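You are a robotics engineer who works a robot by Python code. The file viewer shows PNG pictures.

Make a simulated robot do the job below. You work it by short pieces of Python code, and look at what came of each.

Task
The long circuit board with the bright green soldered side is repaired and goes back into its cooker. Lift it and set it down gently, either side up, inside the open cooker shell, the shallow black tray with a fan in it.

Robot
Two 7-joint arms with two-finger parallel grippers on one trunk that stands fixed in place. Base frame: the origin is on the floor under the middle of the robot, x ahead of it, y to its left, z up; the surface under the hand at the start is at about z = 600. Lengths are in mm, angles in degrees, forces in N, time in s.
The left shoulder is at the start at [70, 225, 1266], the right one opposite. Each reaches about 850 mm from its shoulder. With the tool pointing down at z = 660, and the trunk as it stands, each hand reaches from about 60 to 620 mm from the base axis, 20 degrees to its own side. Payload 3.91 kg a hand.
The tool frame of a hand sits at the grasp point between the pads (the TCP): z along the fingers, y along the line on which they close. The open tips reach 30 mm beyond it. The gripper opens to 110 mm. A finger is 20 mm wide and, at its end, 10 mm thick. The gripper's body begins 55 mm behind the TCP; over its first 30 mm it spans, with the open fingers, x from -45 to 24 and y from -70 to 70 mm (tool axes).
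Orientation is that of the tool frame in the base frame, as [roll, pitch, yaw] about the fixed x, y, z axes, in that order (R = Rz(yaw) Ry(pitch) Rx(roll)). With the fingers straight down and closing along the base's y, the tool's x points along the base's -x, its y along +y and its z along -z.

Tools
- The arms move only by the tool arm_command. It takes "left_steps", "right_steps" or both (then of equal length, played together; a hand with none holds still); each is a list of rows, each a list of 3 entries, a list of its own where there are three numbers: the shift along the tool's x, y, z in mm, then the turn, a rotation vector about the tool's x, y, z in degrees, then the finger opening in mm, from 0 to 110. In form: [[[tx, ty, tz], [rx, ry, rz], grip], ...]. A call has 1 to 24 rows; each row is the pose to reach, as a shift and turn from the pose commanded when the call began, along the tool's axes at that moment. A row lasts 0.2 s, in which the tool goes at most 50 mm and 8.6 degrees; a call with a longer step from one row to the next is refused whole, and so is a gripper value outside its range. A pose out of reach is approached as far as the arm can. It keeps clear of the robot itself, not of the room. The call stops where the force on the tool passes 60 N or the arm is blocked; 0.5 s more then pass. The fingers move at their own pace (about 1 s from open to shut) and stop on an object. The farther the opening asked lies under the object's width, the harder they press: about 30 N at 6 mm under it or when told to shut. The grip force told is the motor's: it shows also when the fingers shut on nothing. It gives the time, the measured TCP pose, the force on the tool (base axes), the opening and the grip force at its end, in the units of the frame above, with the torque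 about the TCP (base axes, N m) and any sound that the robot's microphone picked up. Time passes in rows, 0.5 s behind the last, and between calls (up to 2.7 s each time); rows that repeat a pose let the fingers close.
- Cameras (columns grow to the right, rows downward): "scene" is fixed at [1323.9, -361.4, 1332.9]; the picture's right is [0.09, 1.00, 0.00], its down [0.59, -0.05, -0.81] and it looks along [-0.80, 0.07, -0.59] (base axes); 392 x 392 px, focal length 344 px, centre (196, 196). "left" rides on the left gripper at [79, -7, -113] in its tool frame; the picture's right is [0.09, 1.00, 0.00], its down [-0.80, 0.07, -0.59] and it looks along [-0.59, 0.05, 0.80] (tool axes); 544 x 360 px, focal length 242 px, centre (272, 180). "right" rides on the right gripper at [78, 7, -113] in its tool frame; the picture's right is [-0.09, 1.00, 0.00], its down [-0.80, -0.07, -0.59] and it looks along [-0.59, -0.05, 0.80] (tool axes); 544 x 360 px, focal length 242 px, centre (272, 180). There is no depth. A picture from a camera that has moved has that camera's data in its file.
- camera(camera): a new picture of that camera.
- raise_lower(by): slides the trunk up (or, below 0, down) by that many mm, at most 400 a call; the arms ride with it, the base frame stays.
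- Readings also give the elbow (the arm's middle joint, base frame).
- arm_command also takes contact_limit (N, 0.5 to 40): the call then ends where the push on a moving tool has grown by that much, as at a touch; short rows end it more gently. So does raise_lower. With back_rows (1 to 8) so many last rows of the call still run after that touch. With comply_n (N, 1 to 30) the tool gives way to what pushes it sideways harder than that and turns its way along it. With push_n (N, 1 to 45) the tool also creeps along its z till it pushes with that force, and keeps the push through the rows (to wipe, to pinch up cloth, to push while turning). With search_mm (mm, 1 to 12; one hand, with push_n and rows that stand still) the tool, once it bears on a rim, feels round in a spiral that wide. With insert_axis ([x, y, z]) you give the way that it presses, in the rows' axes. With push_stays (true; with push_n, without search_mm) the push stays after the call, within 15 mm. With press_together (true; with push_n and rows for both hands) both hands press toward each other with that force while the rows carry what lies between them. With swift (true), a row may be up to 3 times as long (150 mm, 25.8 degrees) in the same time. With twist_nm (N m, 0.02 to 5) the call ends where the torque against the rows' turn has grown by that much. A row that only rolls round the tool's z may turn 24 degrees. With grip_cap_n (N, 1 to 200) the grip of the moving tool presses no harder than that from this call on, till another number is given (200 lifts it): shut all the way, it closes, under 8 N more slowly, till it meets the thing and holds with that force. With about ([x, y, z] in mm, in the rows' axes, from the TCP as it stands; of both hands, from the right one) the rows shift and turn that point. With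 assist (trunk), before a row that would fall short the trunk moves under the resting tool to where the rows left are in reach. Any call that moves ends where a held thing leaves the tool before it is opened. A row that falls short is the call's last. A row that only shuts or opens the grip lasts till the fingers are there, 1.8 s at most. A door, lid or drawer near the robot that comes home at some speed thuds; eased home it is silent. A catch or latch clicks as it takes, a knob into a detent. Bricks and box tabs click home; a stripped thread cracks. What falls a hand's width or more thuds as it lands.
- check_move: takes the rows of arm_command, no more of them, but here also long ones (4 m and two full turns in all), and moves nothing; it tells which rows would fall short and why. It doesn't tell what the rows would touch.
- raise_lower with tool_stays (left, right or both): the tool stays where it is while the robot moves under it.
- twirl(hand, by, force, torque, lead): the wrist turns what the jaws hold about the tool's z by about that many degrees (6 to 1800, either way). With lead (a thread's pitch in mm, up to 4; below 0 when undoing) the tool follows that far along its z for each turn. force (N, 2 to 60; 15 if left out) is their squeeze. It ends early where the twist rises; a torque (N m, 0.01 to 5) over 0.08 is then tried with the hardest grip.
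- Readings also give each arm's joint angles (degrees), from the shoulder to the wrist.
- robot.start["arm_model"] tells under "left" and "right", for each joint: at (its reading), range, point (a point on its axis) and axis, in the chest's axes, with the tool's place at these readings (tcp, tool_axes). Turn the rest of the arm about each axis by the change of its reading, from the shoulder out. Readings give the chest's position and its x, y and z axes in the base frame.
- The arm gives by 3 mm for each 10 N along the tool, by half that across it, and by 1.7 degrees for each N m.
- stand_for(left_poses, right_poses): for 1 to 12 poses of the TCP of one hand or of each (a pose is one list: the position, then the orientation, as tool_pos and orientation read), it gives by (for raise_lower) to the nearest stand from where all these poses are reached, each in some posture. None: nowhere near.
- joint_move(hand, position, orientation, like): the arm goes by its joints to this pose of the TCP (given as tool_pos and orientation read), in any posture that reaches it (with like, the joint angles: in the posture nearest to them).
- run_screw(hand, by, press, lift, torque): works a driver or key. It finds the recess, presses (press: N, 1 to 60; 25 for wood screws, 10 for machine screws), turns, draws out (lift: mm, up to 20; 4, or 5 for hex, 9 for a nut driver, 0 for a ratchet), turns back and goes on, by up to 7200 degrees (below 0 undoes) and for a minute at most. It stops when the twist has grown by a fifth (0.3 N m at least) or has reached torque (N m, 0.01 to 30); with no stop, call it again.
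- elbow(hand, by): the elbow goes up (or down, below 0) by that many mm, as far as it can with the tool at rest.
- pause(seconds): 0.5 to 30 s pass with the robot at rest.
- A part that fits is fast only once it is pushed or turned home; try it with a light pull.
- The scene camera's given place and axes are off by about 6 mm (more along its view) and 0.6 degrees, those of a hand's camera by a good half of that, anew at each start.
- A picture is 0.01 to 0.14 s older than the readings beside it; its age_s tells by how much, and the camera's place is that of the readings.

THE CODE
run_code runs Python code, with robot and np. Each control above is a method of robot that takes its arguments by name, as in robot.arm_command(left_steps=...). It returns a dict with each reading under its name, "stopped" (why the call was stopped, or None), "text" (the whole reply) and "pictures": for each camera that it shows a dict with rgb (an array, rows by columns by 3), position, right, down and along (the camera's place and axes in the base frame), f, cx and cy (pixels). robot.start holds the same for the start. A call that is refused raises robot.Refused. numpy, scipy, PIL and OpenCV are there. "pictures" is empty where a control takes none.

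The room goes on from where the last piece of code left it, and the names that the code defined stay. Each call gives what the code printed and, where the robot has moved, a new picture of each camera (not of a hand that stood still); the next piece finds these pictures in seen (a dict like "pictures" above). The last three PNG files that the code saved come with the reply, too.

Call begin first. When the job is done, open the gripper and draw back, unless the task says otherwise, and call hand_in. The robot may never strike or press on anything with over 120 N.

Request:
begin()

```text
The code runs in /workdir/runs/start0.
t: 0.0
left_tool_pos: [442.7, -33.9, 861.6]
left_orientation: [179.9, -0.1, -180.0]
left_contact_force: [0.1, -0.2, -1.0]
left_torque: [0.01, 0.02, 0.01]
left_width: 110.2
left_finger_force: 0.1
left_joint angles: [12.4, -8.2, -34.3, 89.9, 1.3, -104.6, 33.9]
left_elbow: [151.6, 171.7, 981.6]
right_tool_pos: [356.7, -500.2, 930.9]
right_orientation: [179.9, -0.1, -180.0]
right_contact_force: [-0.3, 0.9, 0.2]
right_torque: [0.02, 0.02, 0.0]
right_width: 110.0
right_finger_force: 0.0
right_joint angles: [3.4, 97.2, -23.0, 102.8, -69.3, 2.7, 101.7]
right_elbow: [86.7, -525.8, 1296.2]
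trunk travel left (down, up): [-761.0, 179.0]
chest position: [3.9, -3.1, 1267.1]
chest axes: [[1.0, 0.0, -0.0029], [0.0, 1.0, 0.0025], [0.0029, -0.0025, 1.0]]
at 0 s; pictures: scene, right, left
```

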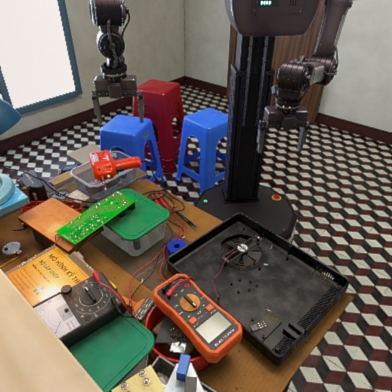

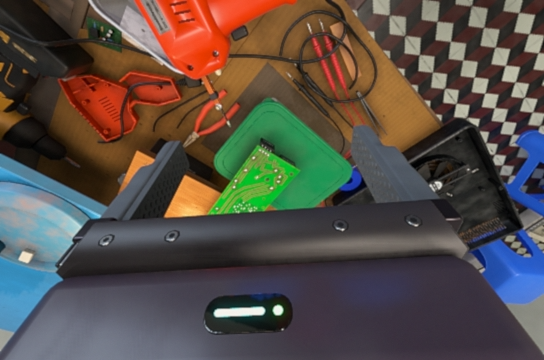

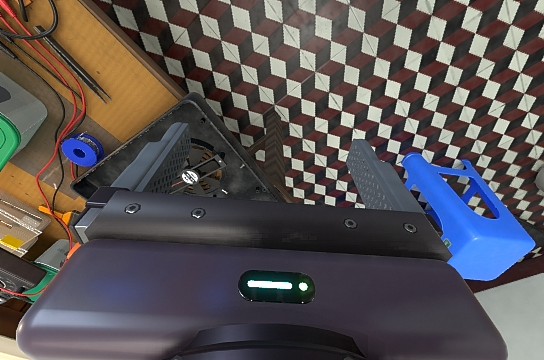

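```python
from PIL import Image
import numpy as np
S=robot.start
print(S.keys())
for k,p in S['pictures'].items():
    print(k,{a:(b if a!='rgb' else b.shape) for a,b in p.items()})
def save(p,name,s=3,box=None):
    im=Image.fromarray(np.asarray(p['rgb']).astype(np.uint8))
    if box: im=im.crop(box)
    im=im.resize((int(im.width*s),int(im.height*s)),Image.LANCZOS); im.save(name)
save(S['pictures']['scene'],'scene.png',3)
save(S['pictures']['right'],'right.png',2.5)
save(S['pictures']['left'],'left.png',2.5)
print(S['arm_model'])
```

```text
dict_keys(['stopped', 'text', 't', 'left_tool_pos', 'left_orientation', 'left_contact_force', 'left_torque', 'left_width', 'left_finger_force', 'left_joint angles', 'left_elbow', 'right_tool_pos', 'right_orientation', 'right_contact_force', 'right_torque', 'right_width', 'right_finger_force', 'right_joint angles', 'right_elbow', 'trunk travel left (down, up)', 'chest position', 'chest axes', 'pictures', 'arm_model'])
scene {'position': array([1323.9, -361.4, 1332.9]), 'right': array([0.0859, 0.9963, 0.    ]), 'down': array([ 0.591, -0.051, -0.805]), 'along': array([-0.8021,  0.0692, -0.5932]), 'f': 344.4, 'cx': 196.0, 'cy': 196.0, 'age_s': 0.04, 'rgb': (392, 392, 3)}
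right {'position': array([ 278.9, -492.2, 1043.5]), 'right': array([0.0872, 0.9962, 0.0016]), 'down': array([ 0.8009, -0.071 ,  0.5945]), 'along': array([ 0.5923, -0.0505, -0.8041]), 'f': 241.7, 'cx': 272.0, 'cy': 180.0, 'age_s': 0.031, 'rgb': (360, 544, 3)}
left {'position': array([363.2, -39.5, 976.2]), 'right': array([-0.087 ,  0.9962,  0.0013]), 'down': array([0.8014, 0.0692, 0.5941]), 'along': array([ 0.5918,  0.0527, -0.8044]), 'f': 241.7, 'cx': 272.0, 'cy': 180.0, 'age_s': 0.043, 'rgb': (360, 544, 3)}
{'left': {'at': [12.44, -8.24, -34.26, 89.88, 1.3, -104.64, 33.86], 'range': [[-66.0, 170.0], [-23.0, 147.0], [-147.0, 147.0], [2.0, 144.0], [-84.0, 84.0], [-115.0, 115.0], [-172.0, 172.0]], 'point': [[66.3, 158.2, 0.0], [66.3, 228.2, -0.2], [85.8, 215.1, -87.1], [146.9, 173.3, -284.6], [376.2, 11.7, -230.2], [436.3, -28.6, -210.8], [436.6, -28.8, -265.8]], 'axis': [[0.0, -1.0, 0.0025], [0.9759, 0.0005, 0.2183], [-0.216, 0.1458, 0.9654], [-0.5752, -0.818, -0.0052], [-0.2144, 0.1447, 0.966], [-0.5572, -0.8304, 0.0007], [-0.0047, 0.004, 1.0]], 'slides': [False, False, False, False, False, False, False], 'tcp': [437.2, -29.4, -400.8], 'tool_axes': [[-1.0, 0.0, -0.0047], [0.0, 1.0, -0.004], [0.0047, -0.004, -1.0]]}, 'right': {'at': [3.44, 97.23, -23.03, 102.85, -69.33, 2.7, 101.67], 'range': [[-66.0, 170.0], [-23.0, 147.0], [-147.0, 147.0], [2.0, 144.0], [-84.0, 84.0], [-115.0, 115.0], [-172.0, 172.0]], 'point': [[66.3, -151.8, 0.8], [66.3, -221.8, 0.9], [65.6, -311.1, 12.5], [82.8, -520.3, 32.8], [349.3, -491.0, -65.8], [350.4, -494.7, -140.7], [350.6, -494.9, -195.7]], 'axis': [[0.0, -1.0, 0.0025], [-0.998, -0.0002, -0.063], [-0.0079, -0.9917, 0.1281], [0.333, 0.1182, 0.9355], [0.202, -0.978, 0.0517], [0.9793, 0.2024, 0.0032], [0.0041, -0.0038, -1.0]], 'slides': [False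, False, False, False, False, False, False], 'tcp': [351.1, -495.4, -330.7], 'tool_axes': [[-1.0, -0.0001, -0.0041], [-0.0001, 1.0, -0.0038], [0.0041, -0.0038, -1.0]]}}
at 0 s; pictures: scene.png, right.png, left.png
```

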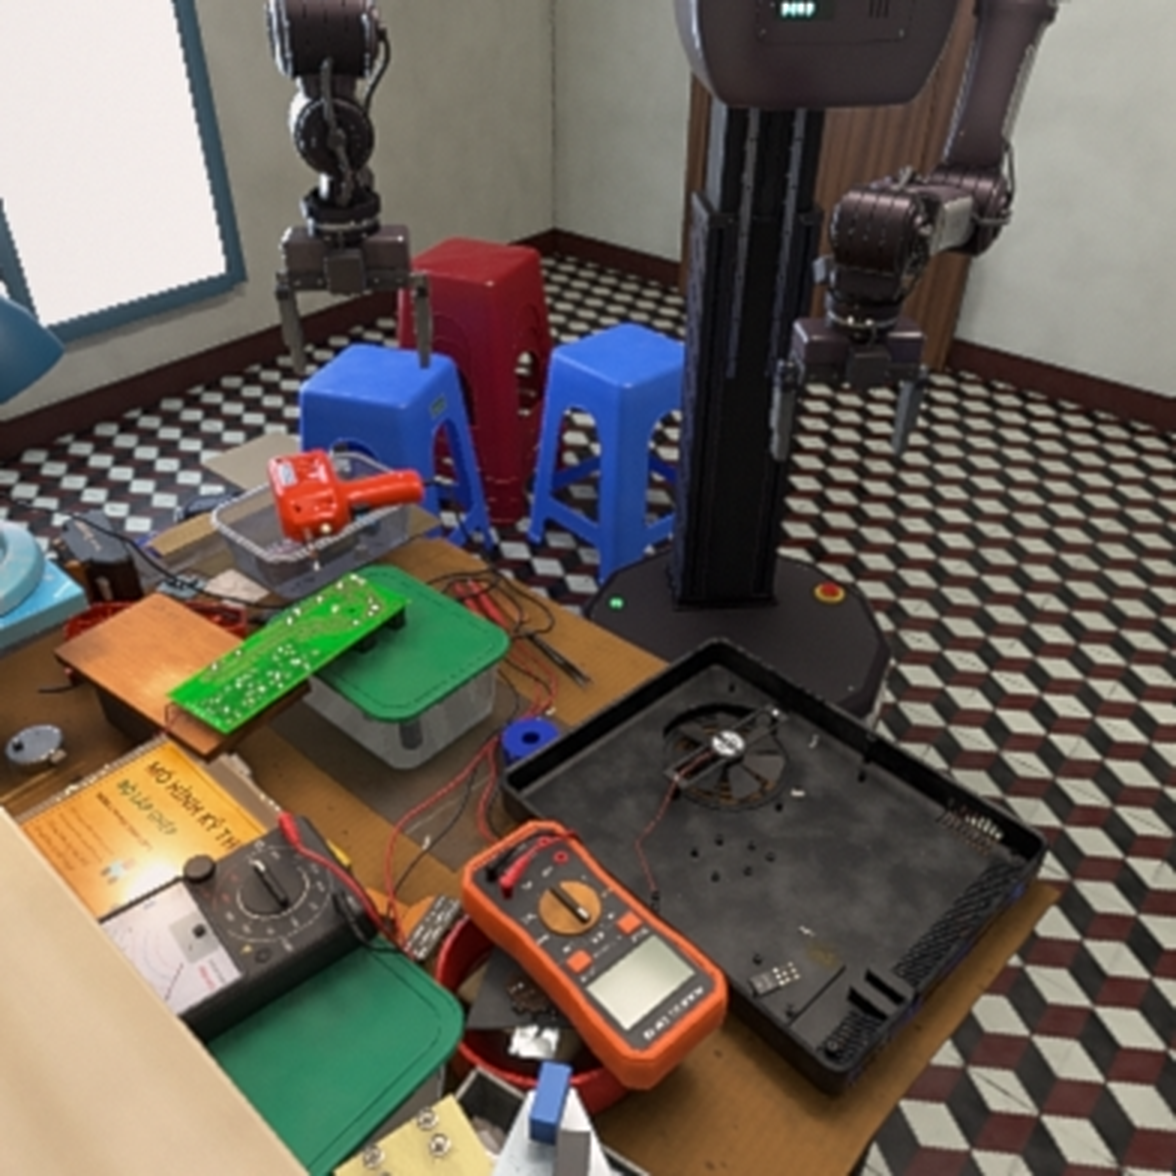

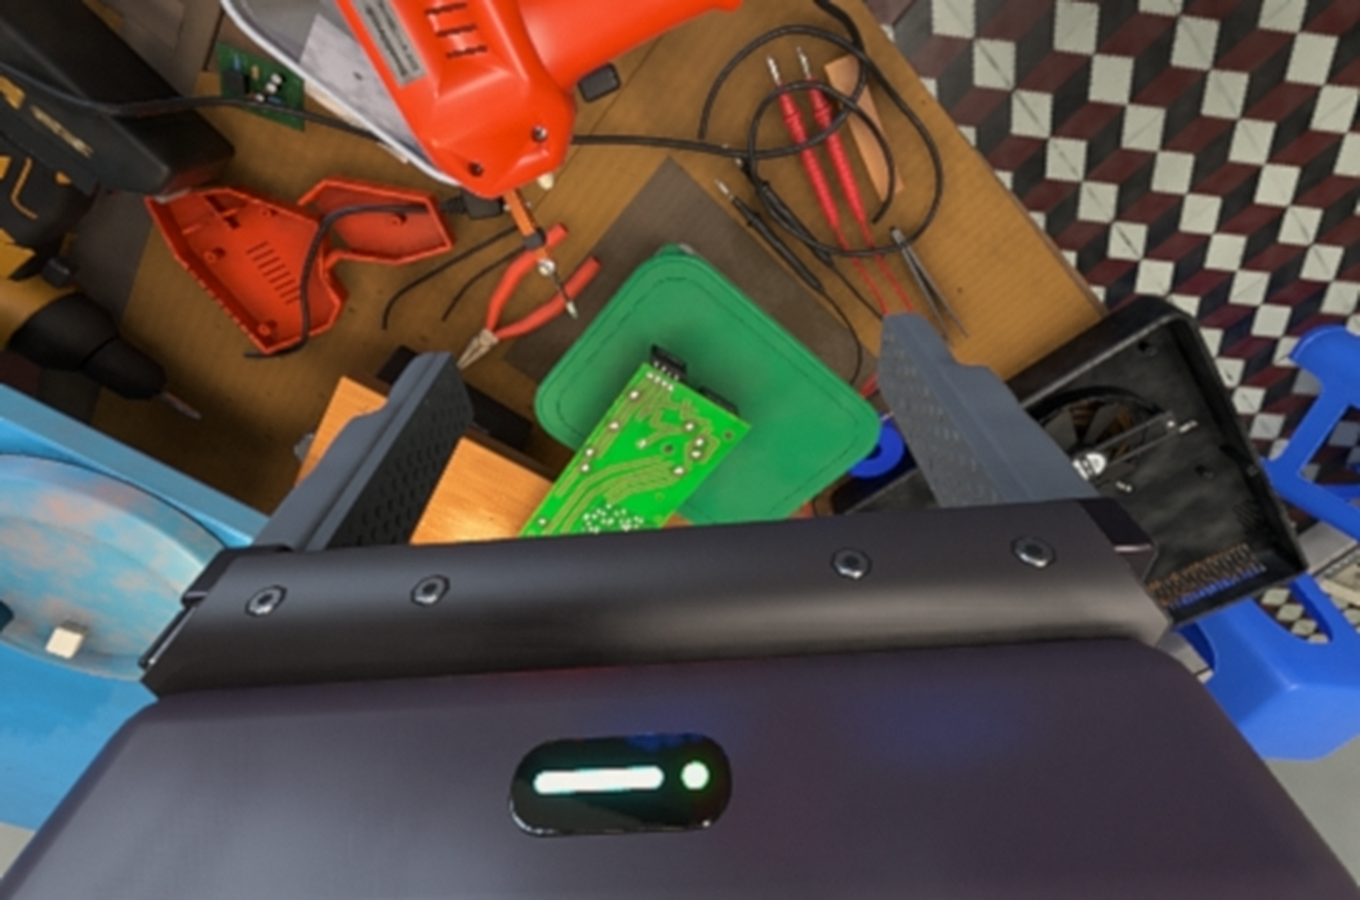

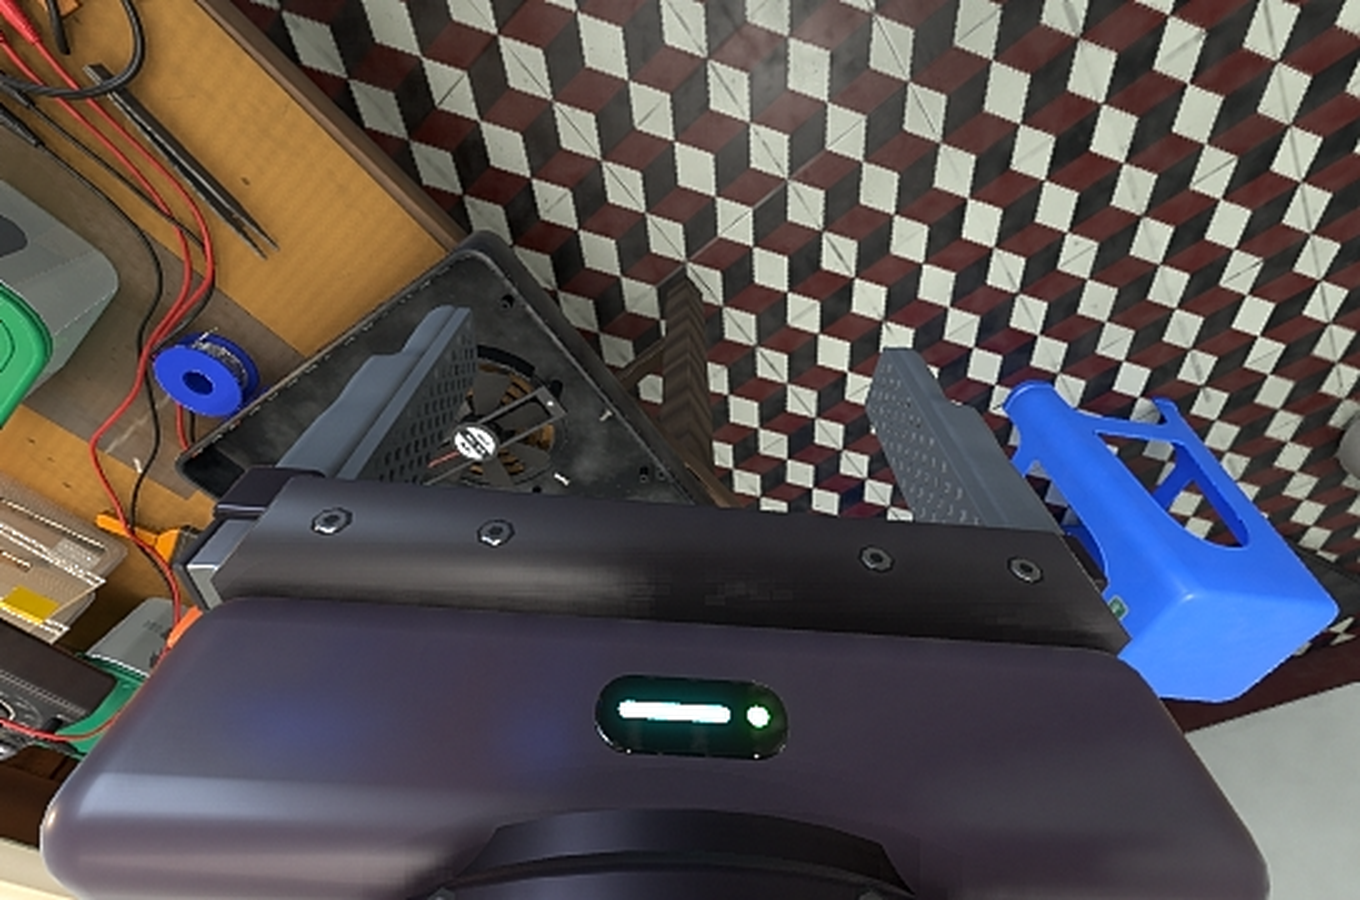

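```python
def ray(p,u,v):
    d=np.array(p['along'])+(u-p['cx'])/p['f']*np.array(p['right'])+(v-p['cy'])/p['f']*np.array(p['down'])
    return np.array(p['position'],float),d/np.linalg.norm(d)
def tri(*obs):
    A=np.zeros((3,3));b=np.zeros(3);rs=[]
    for p,u,v in obs:
        o,d=ray(p,u,v);M=np.eye(3)-np.outer(d,d);A+=M;b+=M@o;rs.append((o,M))
    x=np.linalg.solve(A,b)
    return x.round(1),[round(float(np.linalg.norm(M@(x-o))),1) for o,M in rs]
def onz(p,u,v,z):
    o,d=ray(p,u,v);return (o+d*(z-o[2])/d[2]).round(1)
def proj(p,x):
    r=np.array(x,float)-p['position'];z=r@p['along']
    return np.array([p['cx']+p['f']*(r@p['right'])/z,p['cy']+p['f']*(r@p['down'])/z])
P0=S['pictures'];sc,ri,le=P0['scene'],P0['right'],P0['left']
print(tri((sc,352/3,572/3),(ri,645/2.5,365/2.5)))
print(tri((sc,410/3,601/3),(ri,750/2.5,425/2.5)))
print('fan',tri((sc,728/3,745/3),(ri,1092/2.5,463/2.5),(le,476/2.5,441/2.5)))
print('shell corner',tri((sc,718/3,640/3),(ri,1165/2.5,300/2.5),(le,480/2.5,238/2.5)))
print('shell corner2',tri((sc,500/3,778/3),(le,180/2.5,465/2.5)))
print('spool',tri((sc,530/3,738/3),(le,198/2.5,381/2.5)))
for z in (690,700,710):
    print(z,[onz(sc,u/3,v/3,z) for u,v in [(352,572),(410,601),(225,733),(167,697)]])
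for z in (630,640,650):
    print(z,[onz(sc,u/3,v/3,z) for u,v in [(718,640),(1045,845),(840,1075),(500,778)]])
save(sc,'scene_b.png',8,(10,170,180,270))
save(sc,'scene_s.png',6,(150,200,360,380))
```

```text
(array([ 450.5, -527.4,  722.4]), [0.3, 0.3])
(array([ 501.3, -465.9,  719.8]), [0.2, 0.2])
fan (array([ 629.3, -164. ,  624.9]), [3.0, 3.7, 2.7])
shell corner (array([ 481. , -148.5,  625.5]), [4.6, 5.9, 4.5])
shell corner2 (array([ 662.5, -381.8,  629.8]), [4.1, 4.1])
spool (array([ 598. , -352.9,  615.5]), [3.2, 3.2])
690 [array([ 404.1, -535.9,  690. ]), array([ 461.3, -471.2,  690. ]), array([ 641.7, -623.6,  690. ]), array([ 589.4, -685.8,  690. ])]
700 [array([ 418.4, -533.1,  700. ]), array([ 474.8, -469.5,  700. ]), array([ 652.3, -619.5,  700. ]), array([ 600.8, -680.7,  700. ])]
710 [array([ 432.7, -530.4,  710. ]), array([ 488.2, -467.8,  710. ]), array([ 662.9, -615.4,  710. ]), array([ 612.2, -675.7,  710. ])]
630 [array([ 479.2, -148.4,  630. ]), array([777.2,  79.1, 630. ]), array([ 960.7, -153.2,  630. ]), array([ 659.4, -385.1,  630. ])]
640 [array([ 491.2, -151.5,  640. ]), array([785. ,  72.8, 640. ]), array([ 965.9, -156.1,  640. ]), array([ 668.9, -384.8,  640. ])]
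650 [array([ 503.2, -154.5,  650. ]), array([792.8,  66.5, 650. ]), array([ 971. , -159.1,  650. ]), array([ 678.3, -384.5,  650. ])]
at 0 s; pictures: scene_b.png, scene_s.png
```

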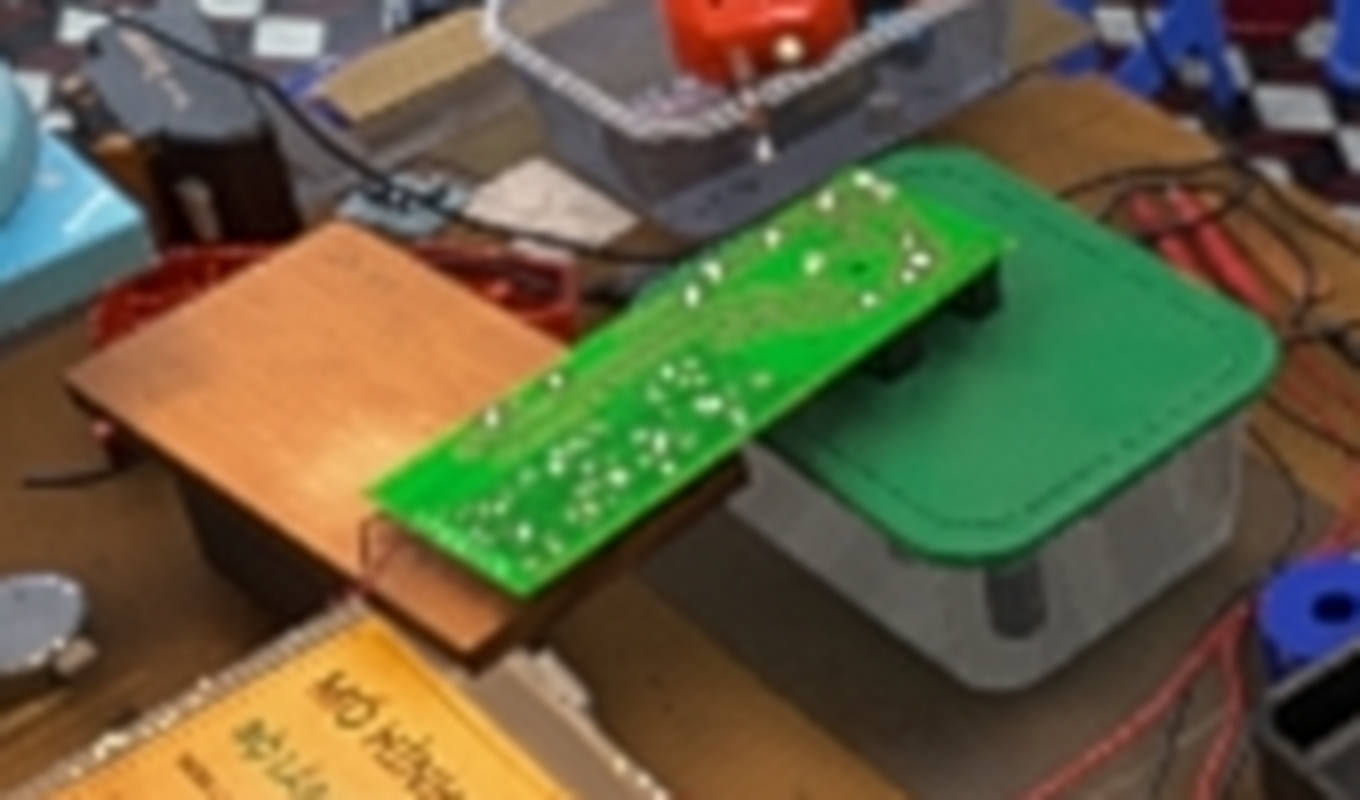

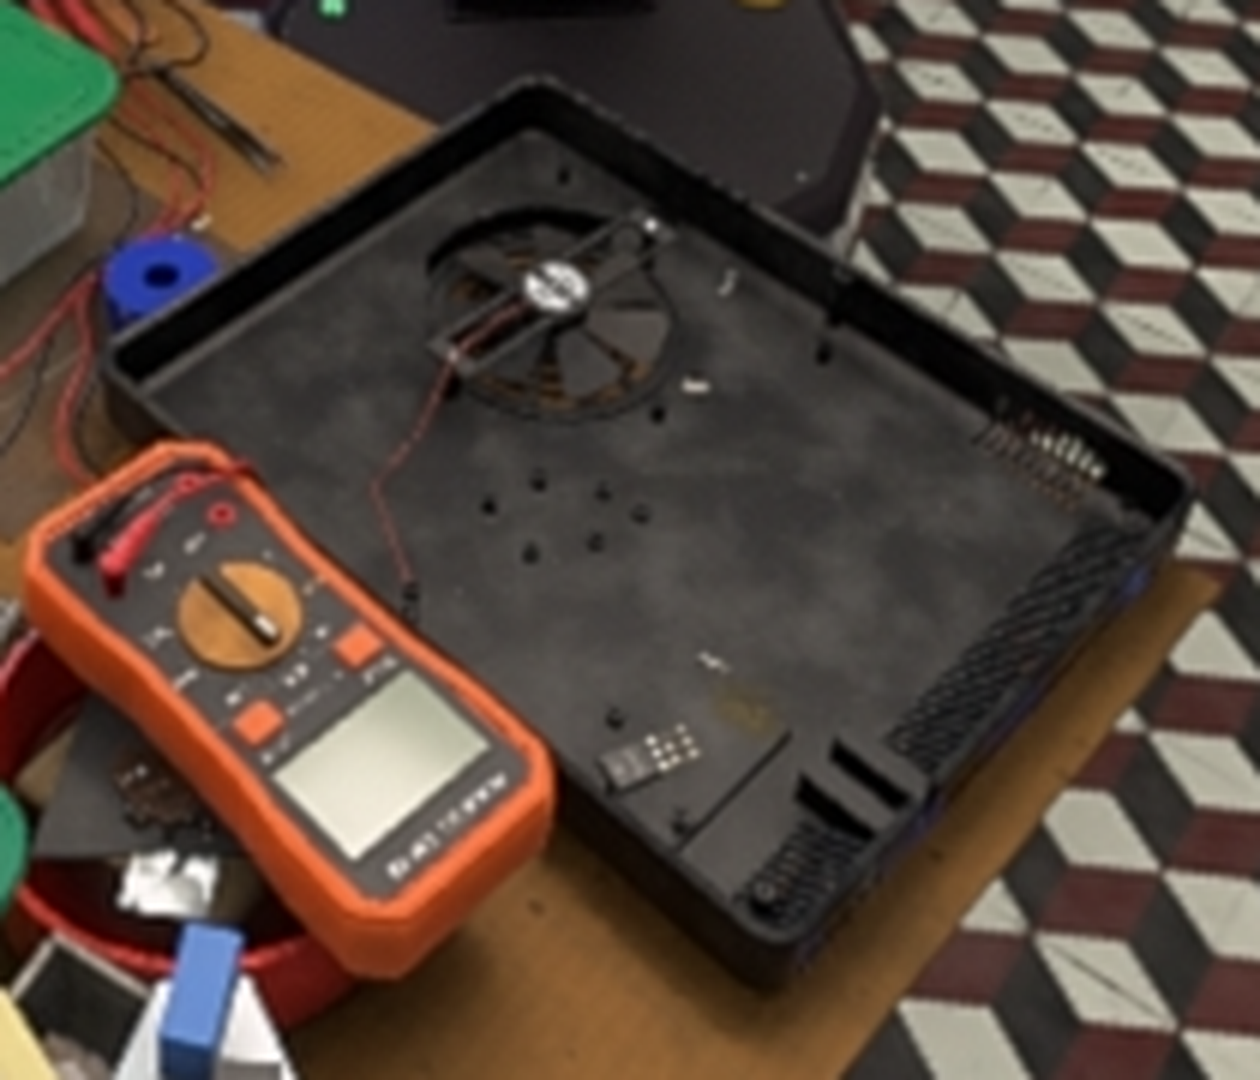

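```python
from scipy.spatial.transform import Rotation as Rot
last=dict(S)
def Rm(o): return Rot.from_euler('xyz',o,degrees=True)
def upd(r):
    for k,v in r.items():
        if k!='pictures': last[k]=v
    return r
def rows_to(hand,pos,ori,grip,step=30,astep=6,hold=1,n=None):
    p0=np.array(last[hand+'_tool_pos'],float);R0=Rm(last[hand+'_orientation'])
    R1=ori if isinstance(ori,Rot) else Rm(ori)
    d=R0.inv().apply(np.array(pos,float)-p0);rv=(R0.inv()*R1).as_rotvec(degrees=True)
    if n is None: n=int(max(1,np.ceil(np.linalg.norm(d)/step),np.ceil(np.linalg.norm(rv)/astep)))
    rows=[[list(map(float,d*(i+1)/n)),list(map(float,rv*(i+1)/n)),float(grip)] for i in range(n)]
    return rows+[rows[-1]]*hold
def show(r,hand):
    print('t',r['t'],'stopped',r['stopped'],'pos',r[hand+'_tool_pos'],'ori',r[hand+'_orientation'],'F',r[hand+'_contact_force'],'T',r[hand+'_torque'],'w',r[hand+'_width'],'gf',r[hand+'_finger_force'],'elbow',r[hand+'_elbow'],'q',r[hand+'_joint angles'])
def go(hand,pos,ori,grip,step=30,astep=6,hold=1,n=None,**kw):
    rows=rows_to(hand,pos,ori,grip,step,astep,hold,n)
    assert len(rows)<=24,len(rows)
    r=upd(robot.arm_command(**{hand+'_steps':rows},**kw));show(r,hand);return r
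def chk(hand,pos,ori,grip=110,**k):
    r=robot.check_move(**{hand+'_steps':rows_to(hand,pos,ori,grip,hold=0,**k)});print(r['text']);return r
chk('right',[357,-500,931],[180,0,125])
r=go('right',[357,-500,931],[180,0,125],110)
print(r['text'])
V1=r['pictures']
save(V1['right'],'right.png',2.5)
```

```text
every row is in reach
t 2.5 stopped None pos [356.4, -499.7, 931.0] ori [-180.0, -0.2, 125.2] F [-1.8, 0.2, -0.3] T [0.04, 0.03, -0.01] w 110.0 gf 0.1 elbow [86.3, -527.3, 1290.3] q [7.5, 96.3, -26.1, 102.7, -70.4, 2.1, 156.1]
t: 2.5
left_tool_pos: [442.7, -33.8, 861.9]
left_orientation: [179.9, -0.1, -180.0]
left_contact_force: [-0.1, -0.1, 0.6]
left_torque: [-0.05, 0.01, 0.03]
left_width: 110.2
left_finger_force: 0.0
left_joint angles: [12.5, -8.3, -34.2, 89.9, 1.3, -104.8, 33.9]
left_elbow: [151.6, 171.7, 981.6]
right_tool_pos: [356.4, -499.7, 931.0]
right_orientation: [-180.0, -0.2, 125.2]
right_contact_force: [-1.8, 0.2, -0.3]
right_torque: [0.04, 0.03, -0.01]
right_width: 110.0
right_finger_force: 0.1
right_joint angles: [7.5, 96.3, -26.1, 102.7, -70.4, 2.1, 156.1]
right_elbow: [86.3, -527.3, 1290.3]
right joints allow a turn about the tool's z of: [10.0, -360.0]
trunk travel left (down, up): [-761.0, 179.0]
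chest position: [3.8, -3.0, 1267.1]
chest axes: [[1.0, 0.0, -0.0029], [0.0, 1.0, 0.0025], [0.0029, -0.0025, 1.0]]
Traceback (most recent call last):
  File "code3", line 28, in <module>
    save(V1['right'],'right.png',2.5)
         ~~^^^^^^^^^
KeyError: 'right'
at 3 s; pictures: scene, right
```

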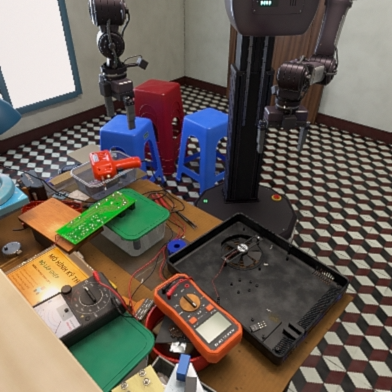

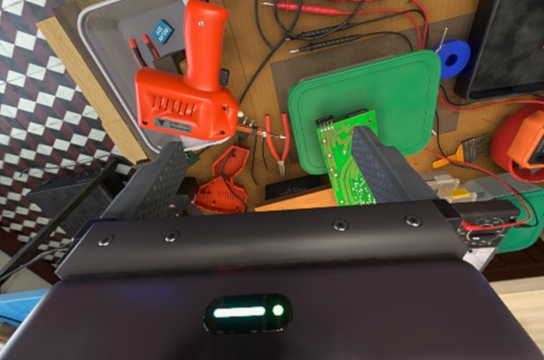

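```python
V1=dict(seen)
def cam(c):
    r=robot.camera(camera=c);return r['pictures'][c]
Rt=Rm([180,0,125])*Rot.from_rotvec([0,-40,0],degrees=True)
chk('right',[357,-500,931],Rt)
r=go('right',[357,-500,931],Rt,110)
V2=cam('right');save(V2,'right.png',2.5)
```

```text
every row is in reach
t 5.0 stopped None pos [355.7, -499.4, 931.4] ori [179.8, 39.9, 124.9] F [-0.6, -0.1, 0.0] T [-0.06, -0.02, -0.01] w 110.0 gf 0.2 elbow [84.0, -518.4, 1329.4] q [3.9, 104.0, -39.9, 125.9, -45.4, -47.7, 169.3]
at 5 s; pictures: scene, right, right.png
```

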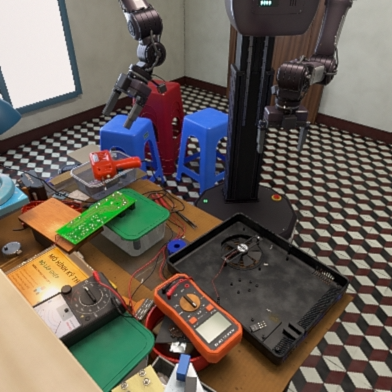

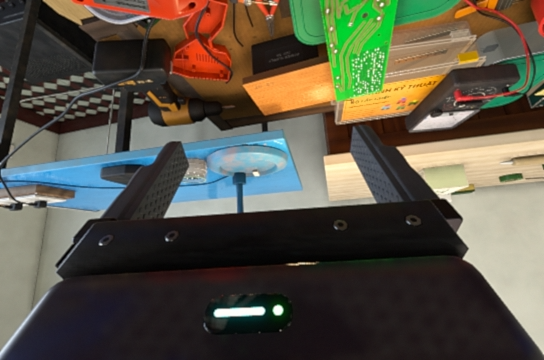

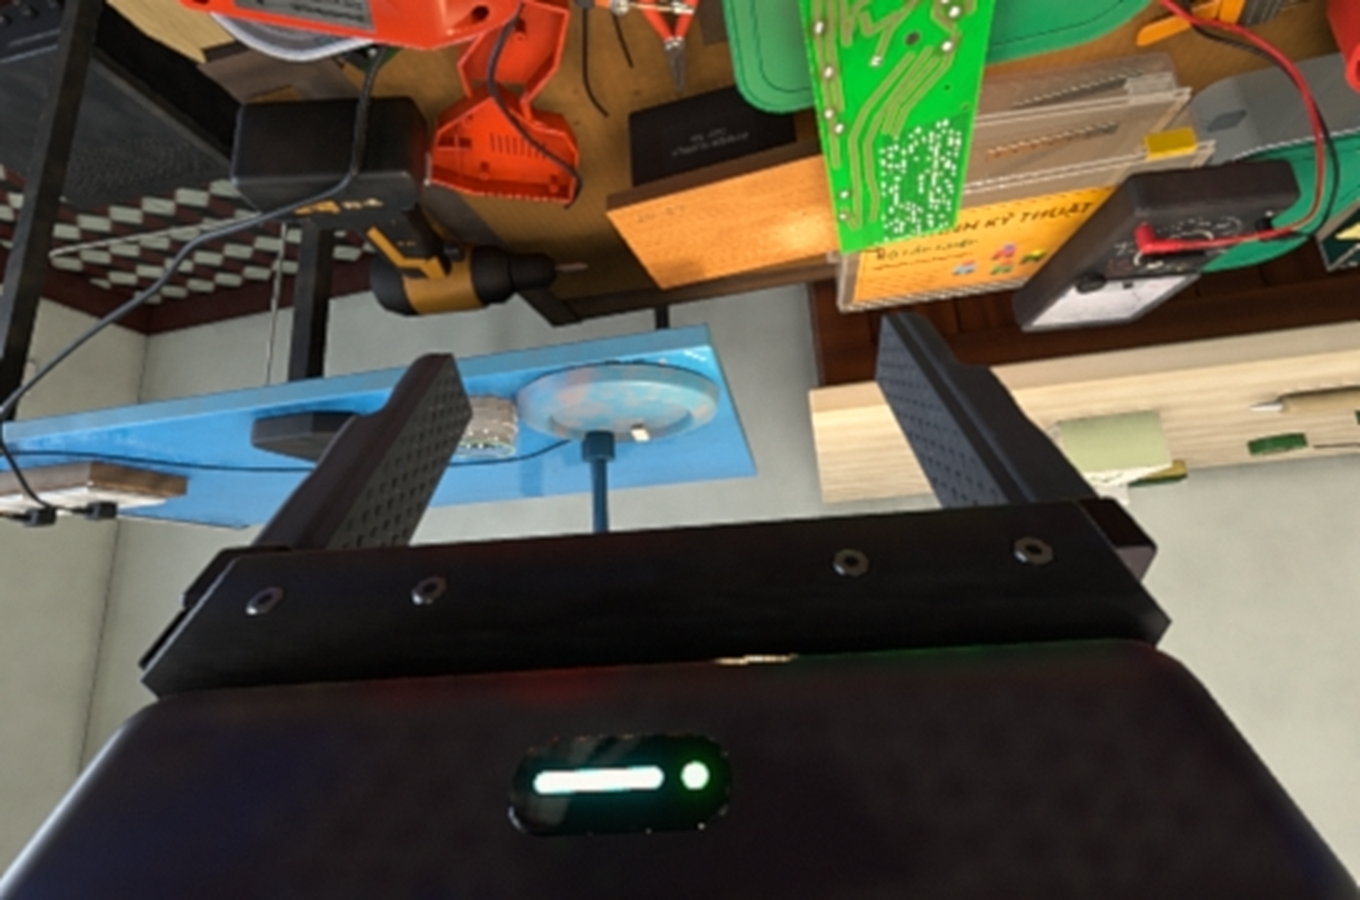

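```python
print('shelf corner',tri((sc,85/3,597/3),(V2,710/2.5,345/2.5)))
print('far -y',tri((sc,10+367/8,170+492/8),(V2,842/2.5,252/2.5)))
print('far +y',tri((sc,10+525/8,170+597/8),(V2,955/2.5,233/2.5)))
print('wood corner',tri((sc,10+340/8,170+220/8),(V2,608/2.5,212/2.5)))
print('wood corner2',tri((sc,10+68/8,170+377/8),(V2,664/2.5,288/2.5)))
Rt=Rm([180,0,142])*Rot.from_rotvec([0,-75,0],degrees=True)
chk('right',[357,-500,931],Rt)
```

```text
shelf corner (array([ 544.5, -748.4,  775.6]), [0.4, 0.4])
far -y (array([ 619. , -670.9,  718.1]), [0.9, 0.9])
far +y (array([ 674. , -610.5,  719.9]), [0.8, 0.8])
wood corner (array([ 446.6, -723.8,  704.5]), [2.0, 2.0])
wood corner2 (array([ 533.9, -797.2,  705.3]), [1.0, 1.0])
every row is in reach
at 5 s; pictures: scene
```

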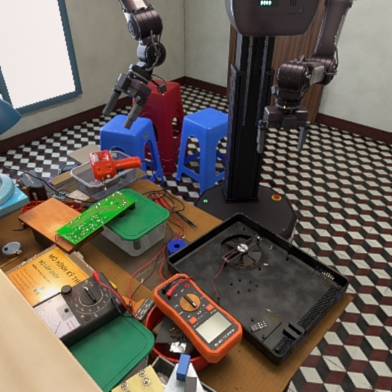

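```python
Rt=Rm([180,0,140])*Rot.from_rotvec([0,-72,0],degrees=True)
chk('right',[357,-500,970],Rt)
r=go('right',[357,-500,970],Rt,110)
V3=cam('right');save(V3,'right.png',2.5)
```

```text
every row is in reach
t 8.0 stopped None pos [356.0, -500.4, 970.2] ori [-179.5, 72.3, 140.4] F [0.7, -0.2, 0.4] T [-0.03, -0.01, 0.0] w 110.0 gf 0.0 elbow [73.3, -526.4, 1254.5] q [2.2, 92.2, -76.2, 125.3, 83.4, -51.9, 60.6]
at 8 s; pictures: scene, right, right.png
```

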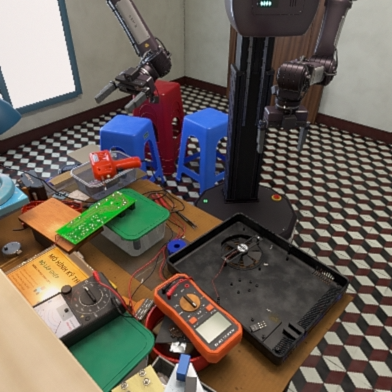

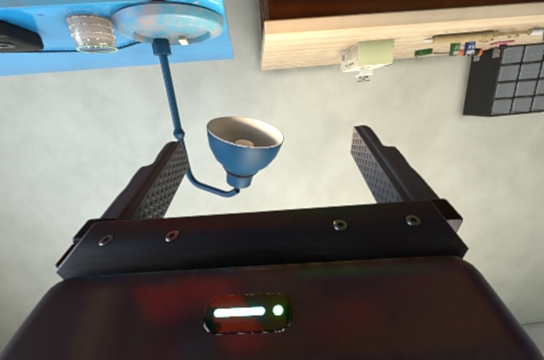

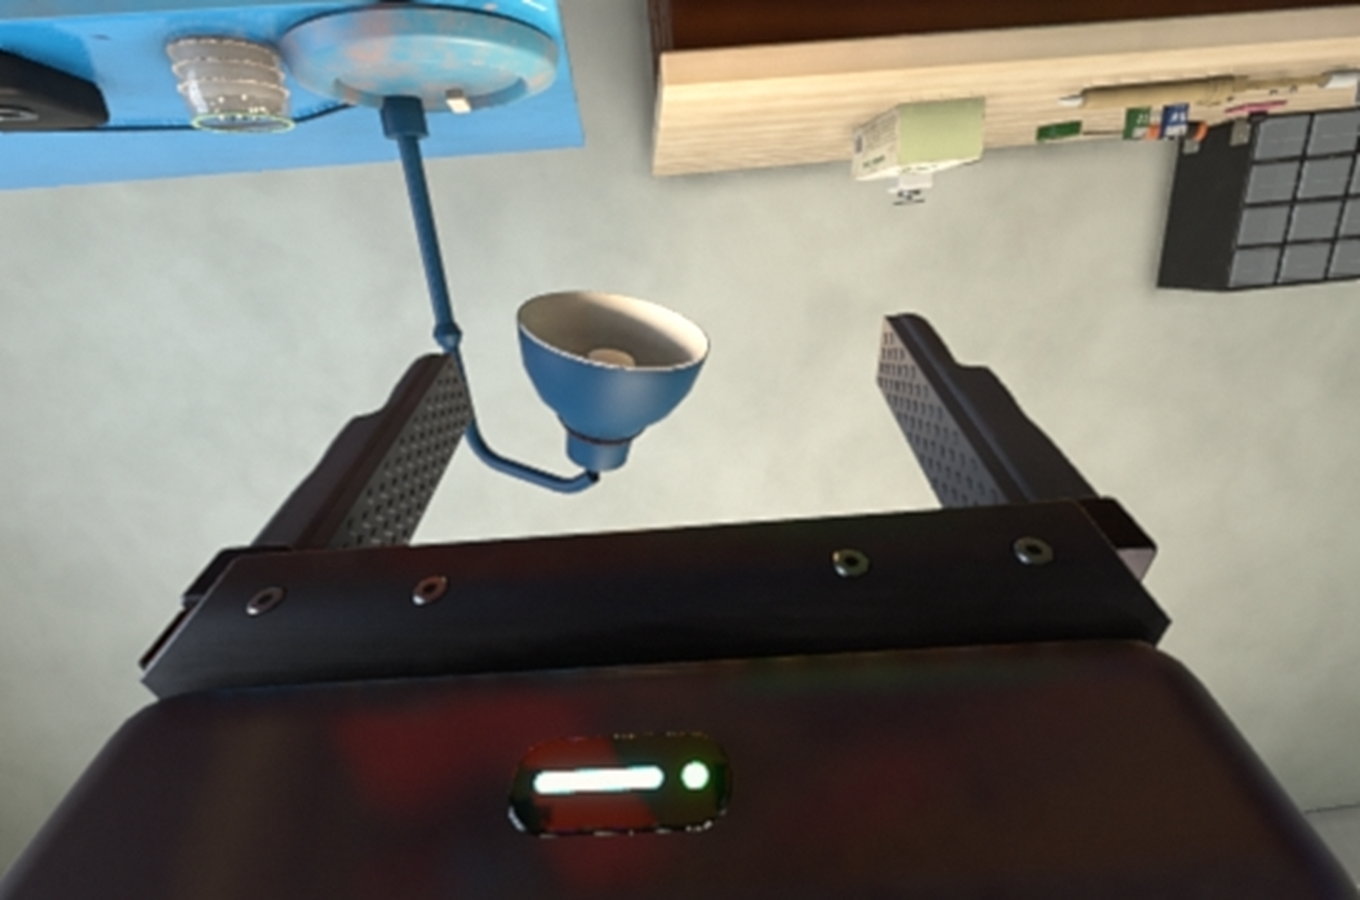

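```python
for uv in [(709,345),(690,362),(650,368),(600,362)]:
    print(uv,tri((sc,21,117),(V3,uv[0]/2.5,uv[1]/2.5)))
chk('right',[400,-480,940],[180,0,140])
r=go('right',[400,-480,940],[180,0,140],110)
V4=cam('right');save(V4,'right.png',2.5)
```

```text
(709, 345) (array([ 582.7, -682.4, 1009.1]), [14.2, 14.2])
(690, 362) (array([ 571.3, -687.8, 1012.1]), [6.9, 6.9])
(650, 368) (array([ 545.2, -699. , 1006.8]), [1.7, 1.7])
(600, 362) (array([ 514.2, -712.4,  995.8]), [0.0, 0.0])
every row is in reach
t 11.4 stopped None pos [402.0, -479.9, 940.4] ori [179.9, 0.0, 140.1] F [0.5, 0.1, -0.2] T [0.01, -0.01, -0.01] w 110.0 gf 0.0 elbow [115.0, -521.0, 1237.4] q [49.7, 83.3, -57.0, 95.8, -83.1, -5.1, 140.9]
at 11 s; pictures: scene, right, right.png
```

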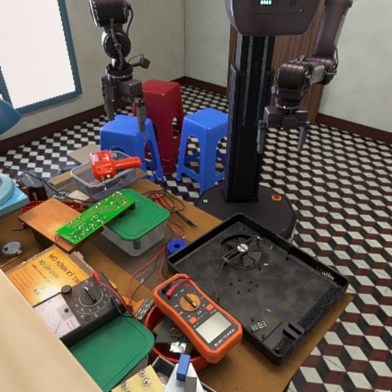

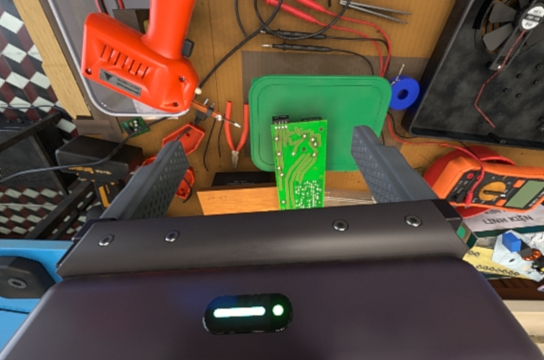

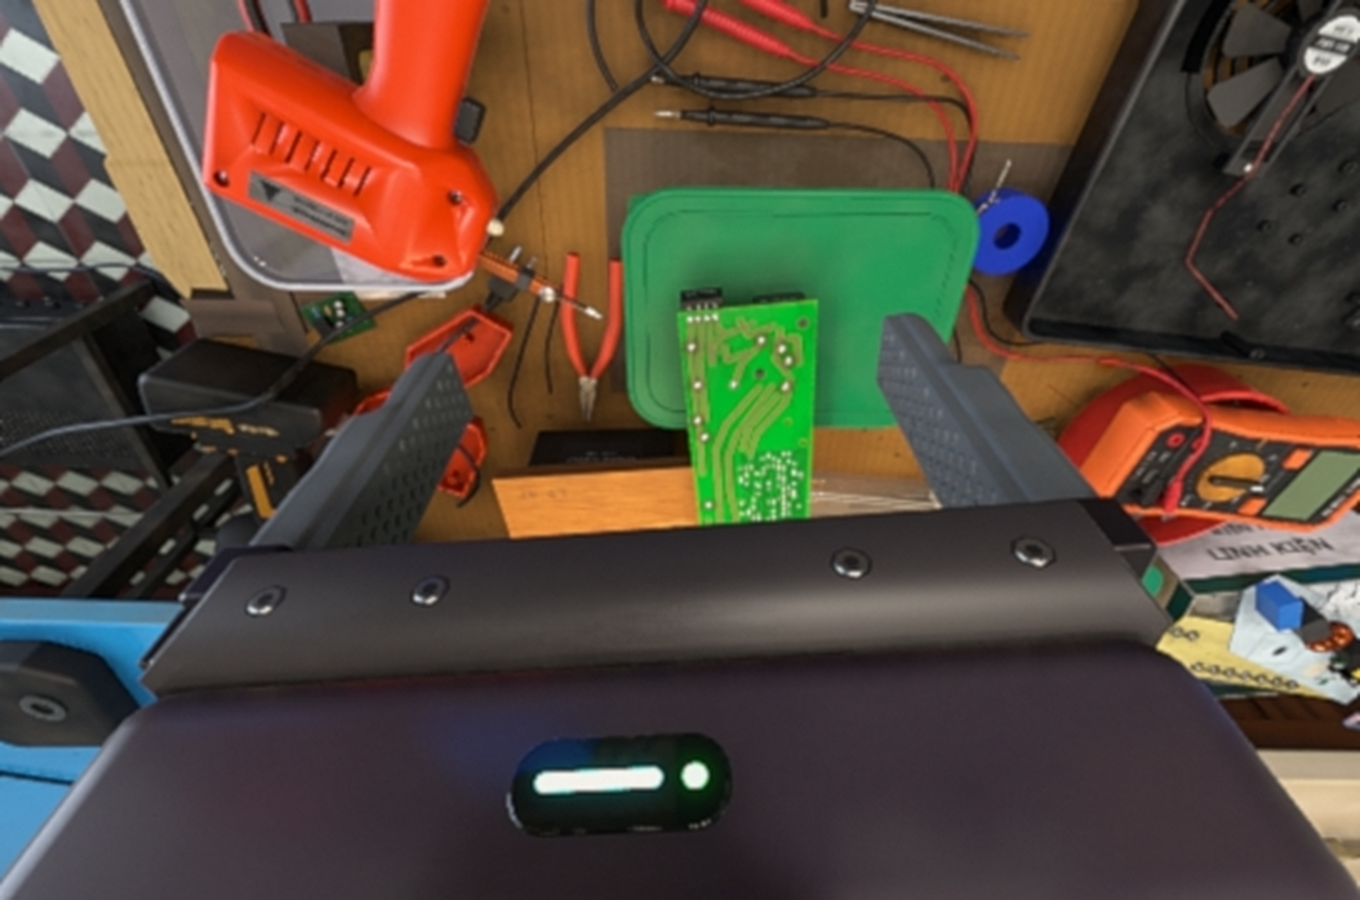

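```python
def tilt(yaw,t): return Rm([180,0,yaw])*Rot.from_rotvec([0,-t,0],degrees=True)
for pos,yaw,t in [([600,-100,860],170,10),([620,-110,860],170,15),([580,-100,860],170,15)]:
    print(pos,yaw,t);chk('left',pos,tilt(yaw,t))
```

```text
[600, -100, 860] 170 10
left hand would fall short: row 1, 2, 3, 4, 5, 6 (row 1: the arm would meet the robot's body; short by 8.0 mm and 1.0 degrees; another posture of the arm reaches the last pose; with assist the robot looks for a place from which the rows are in reach)
[620, -110, 860] 170 15
left hand would fall short: row 1, 2, 3, 4, 5, 6, 7 (row 1: the arm would meet the robot's body; short by 18.0 mm and 2.0 degrees; another posture of the arm reaches the last pose; with assist the robot looks for a place from which the rows are in reach)
[580, -100, 860] 170 15
left hand would fall short: row 2, 3, 4, 5, 6 (row 2: the arm would meet the robot's body; short by 25.0 mm and 3.0 degrees; another posture of the arm reaches the last pose; with assist the robot looks for a place from which the rows are in reach)
at 11 s; pictures: scene
```

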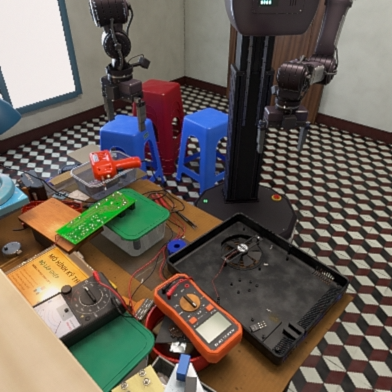

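```python
c=chk('left',[420,260,900],[180,0,180])
if 'every row' in c['text']:
    go('left',[420,260,900],[180,0,180],110)
for pos,yaw,t in [([600,-200,880],180,10),([620,-150,860],180,15),([640,-150,860],170,20)]:
    print(pos,yaw,t);chk('right',pos,tilt(yaw,t))
```

```text
left hand would fall short: row 3, 5, 6, 7, 8, 9, 10 (row 3: the arm would meet the robot's body; short by 9.0 mm and 0.0 degrees; another posture of the arm reaches the last pose; with assist the robot looks for a place from which the rows are in reach)
[600, -200, 880] 180 10
every row is in reach
[620, -150, 860] 180 15
every row is in reach
[640, -150, 860] 170 20
every row is in reach
at 11 s; pictures: scene
```

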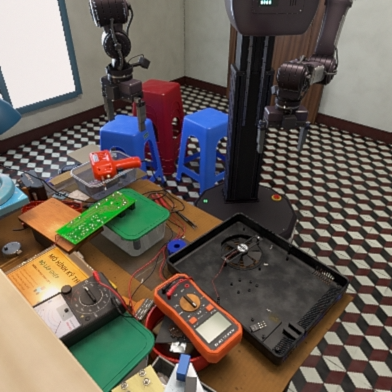

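```python
for pos,ori in [([443,100,862],[180,0,180]),([443,260,862],[180,0,180]),([400,260,862],[180,0,-160]),([460,260,862],[180,0,-160]),([430,260,820],[180,0,180]),([443,20,862],[180,0,180]),([443,260,950],[180,0,180]),([380,260,900],[180,0,180])]:
    print(pos,ori);chk('left',pos,ori)
```

```text
[443, 100, 862] [180, 0, 180]
left hand would fall short: row 4 (row 4: the arm would meet the robot's body; short by 28.0 mm and 0.0 degrees; another posture of the arm reaches the last pose; with assist the robot looks for a place from which the rows are in reach)
[443, 260, 862] [180, 0, 180]
left hand would fall short: row 4, 5, 6, 7, 8, 9, 10 (row 4: the arm would meet the robot's body; short by 30.0 mm and 0.0 degrees; another posture of the arm reaches the last pose; with assist the robot looks for a place from which the rows are in reach)
[400, 260, 862] [180, 0, -160]
left hand would fall short: row 8, 9, 10 (row 8: the arm would meet the robot's body; short by 29.0 mm and 2.0 degrees; another posture of the arm reaches the last pose; with assist the robot looks for a place from which the rows are in reach)
[460, 260, 862] [180, 0, -160]
left hand would fall short: row 9, 10 (row 9: the arm would meet the robot's body; short by 29.0 mm and 2.0 degrees; another posture of the arm reaches the last pose; with assist the robot looks for a place from which the rows are in reach)
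[430, 260, 820] [180, 0, 180]
left hand would fall short: row 5, 7, 8, 9, 10 (row 5: the arm would meet the robot's body; short by 31.0 mm and 0.0 degrees; another posture of the arm reaches the last pose; with assist the robot looks for a place from which the rows are in reach)
[443, 20, 862] [180, 0, 180]
every row is in reach
[443, 260, 950] [180, 0, 180]
left hand would fall short: row 3, 4, 5, 6, 7, 8, 9, 10, 11 (row 3: the arm would meet the robot's body; short by 18.0 mm and 0.0 degrees; another posture of the arm reaches the last pose; with assist the robot looks for a place from which the rows are in reach)
[380, 260, 900] [180, 0, 180]
left hand would fall short: row 4, 5, 6, 7, 8, 9, 10, 11 (row 4: the arm would meet the robot's body; short by 26.0 mm and 0.0 degrees; another posture of the arm reaches the last pose; with assist the robot looks for a place from which the rows are in reach)
at 11 s; pictures: scene
```

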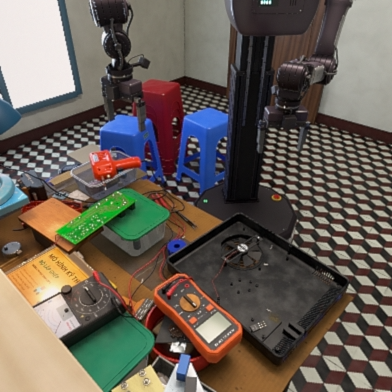

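```python
r=upd(robot.elbow(hand='left',by=80));show(r,'left')
for pos,ori in [([420,260,900],[180,0,180]),([400,300,920],[180,0,-160])]:
    print(pos,ori);chk('left',pos,ori)
```

```text
t 11.8 stopped None pos [442.8, -33.8, 861.9] ori [179.9, -0.1, -180.0] F [-0.1, 0.7, -0.5] T [-0.03, -0.01, 0.03] w 110.2 gf 0.0 elbow [151.4, 172.5, 980.8] q [12.4, -8.3, -34.1, 89.8, 0.8, -104.6, 34.2]
[420, 260, 900] [180, 0, 180]
left hand would fall short: row 3, 5, 6, 7, 8, 9, 10 (row 3: the arm would meet the robot's body; short by 9.0 mm and 0.0 degrees; another posture of the arm reaches the last pose; with assist the robot looks for a place from which the rows are in reach)
[400, 300, 920] [180, 0, -160]
left hand would fall short: row 5, 7, 8, 9, 10, 11, 12 (row 5: the arm would meet the robot's body; short by 9.0 mm and 0.0 degrees; another posture of the arm reaches the last pose; with assist the robot looks for a place from which the rows are in reach)
at 12 s; pictures: scene
```

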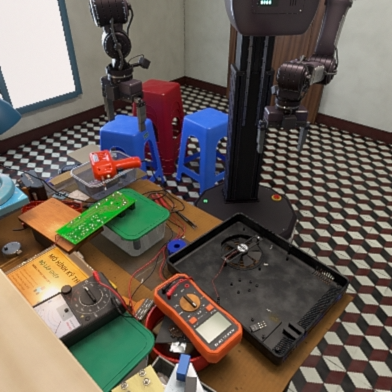

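```python
try:
    r=upd(robot.joint_move(hand='left',position=[420,300,900],orientation=[180,0,180],like=[15,15,0,90,0,-100,0]));show(r,'left');print(r['text'])
except robot.Refused as e: print('refused',e)
```

```text
refused it found no way there; nothing moved
at 12 s; pictures: scene
```

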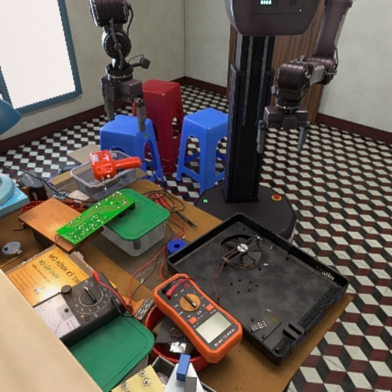

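```python
for pos,ori in [([400,60,862],[180,0,180]),([380,120,840],[180,0,-160]),([360,200,840],[180,0,-150]),([400,200,800],[180,0,-150]),([400,200,862],[180,0,-160])]:
    print(pos,ori);chk('left',pos,ori)
```

```text
[400, 60, 862] [180, 0, 180]
every row is in reach
[380, 120, 840] [180, 0, -160]
every row is in reach
[360, 200, 840] [180, 0, -150]
every row is in reach
[400, 200, 800] [180, 0, -150]
every row is in reach
[400, 200, 862] [180, 0, -160]
every row is in reach
at 12 s; pictures: scene
```

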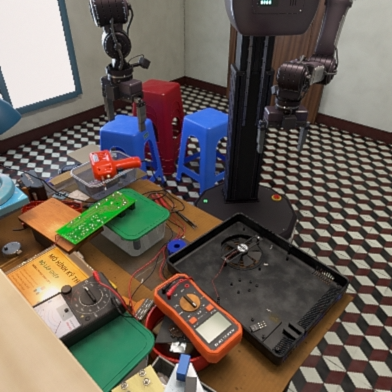

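```python
go('left',[400,200,862],[180,0,-160],110)
for pos,ori in [([390,320,880],[180,0,-160]),([380,320,880],[180,0,-145])]:
    print(pos,ori);c=chk('left',pos,ori)
    if 'every row' in c['text']:
        go('left',pos,ori,110);break
```

```text
t 15.1 stopped None pos [399.4, 201.3, 862.5] ori [-179.8, -0.1, -159.8] F [-1.3, 0.0, 0.6] T [0.0, -0.02, -0.03] w 110.2 gf 0.1 elbow [50.5, 206.7, 967.2] q [-8.1, -3.7, 0.6, 115.2, -11.1, -107.2, 29.7]
[390, 320, 880] [180, 0, -160]
left hand would fall short: row 1, 2, 3, 4, 5 (row 1: the arm would meet the robot's body; short by 24.0 mm and 0.0 degrees; another posture of the arm reaches the last pose; with assist the robot looks for a place from which the rows are in reach)
[380, 320, 880] [180, 0, -145]
left hand would fall short: row 2, 3, 4, 5 (row 2: the arm would meet the robot's body; short by 3.0 mm and 0.0 degrees; another posture of the arm reaches the last pose; with assist the robot looks for a place from which the rows are in reach)
at 15 s; pictures: scene, left
```

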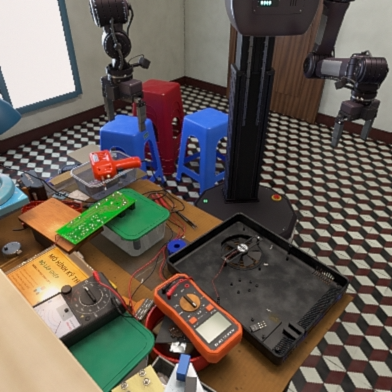

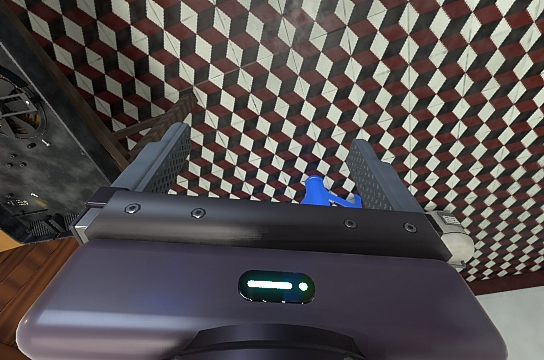

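```python
c=chk('right',[600,-170,900],tilt(170,10))
go('right',[600,-170,900],tilt(170,10),110)
V5=cam('right');save(V5,'right.png',2.5)
```

```text
every row is in reach
t 18.2 stopped None pos [600.9, -169.1, 897.2] ori [-179.9, 9.9, 169.7] F [-0.1, 0.4, 0.5] T [-0.03, 0.03, 0.01] w 110.0 gf 0.1 elbow [340.3, -345.3, 1216.0] q [80.3, 27.3, -93.5, 68.5, -73.2, -13.0, 140.4]
at 18 s; pictures: scene, right, right.png
```

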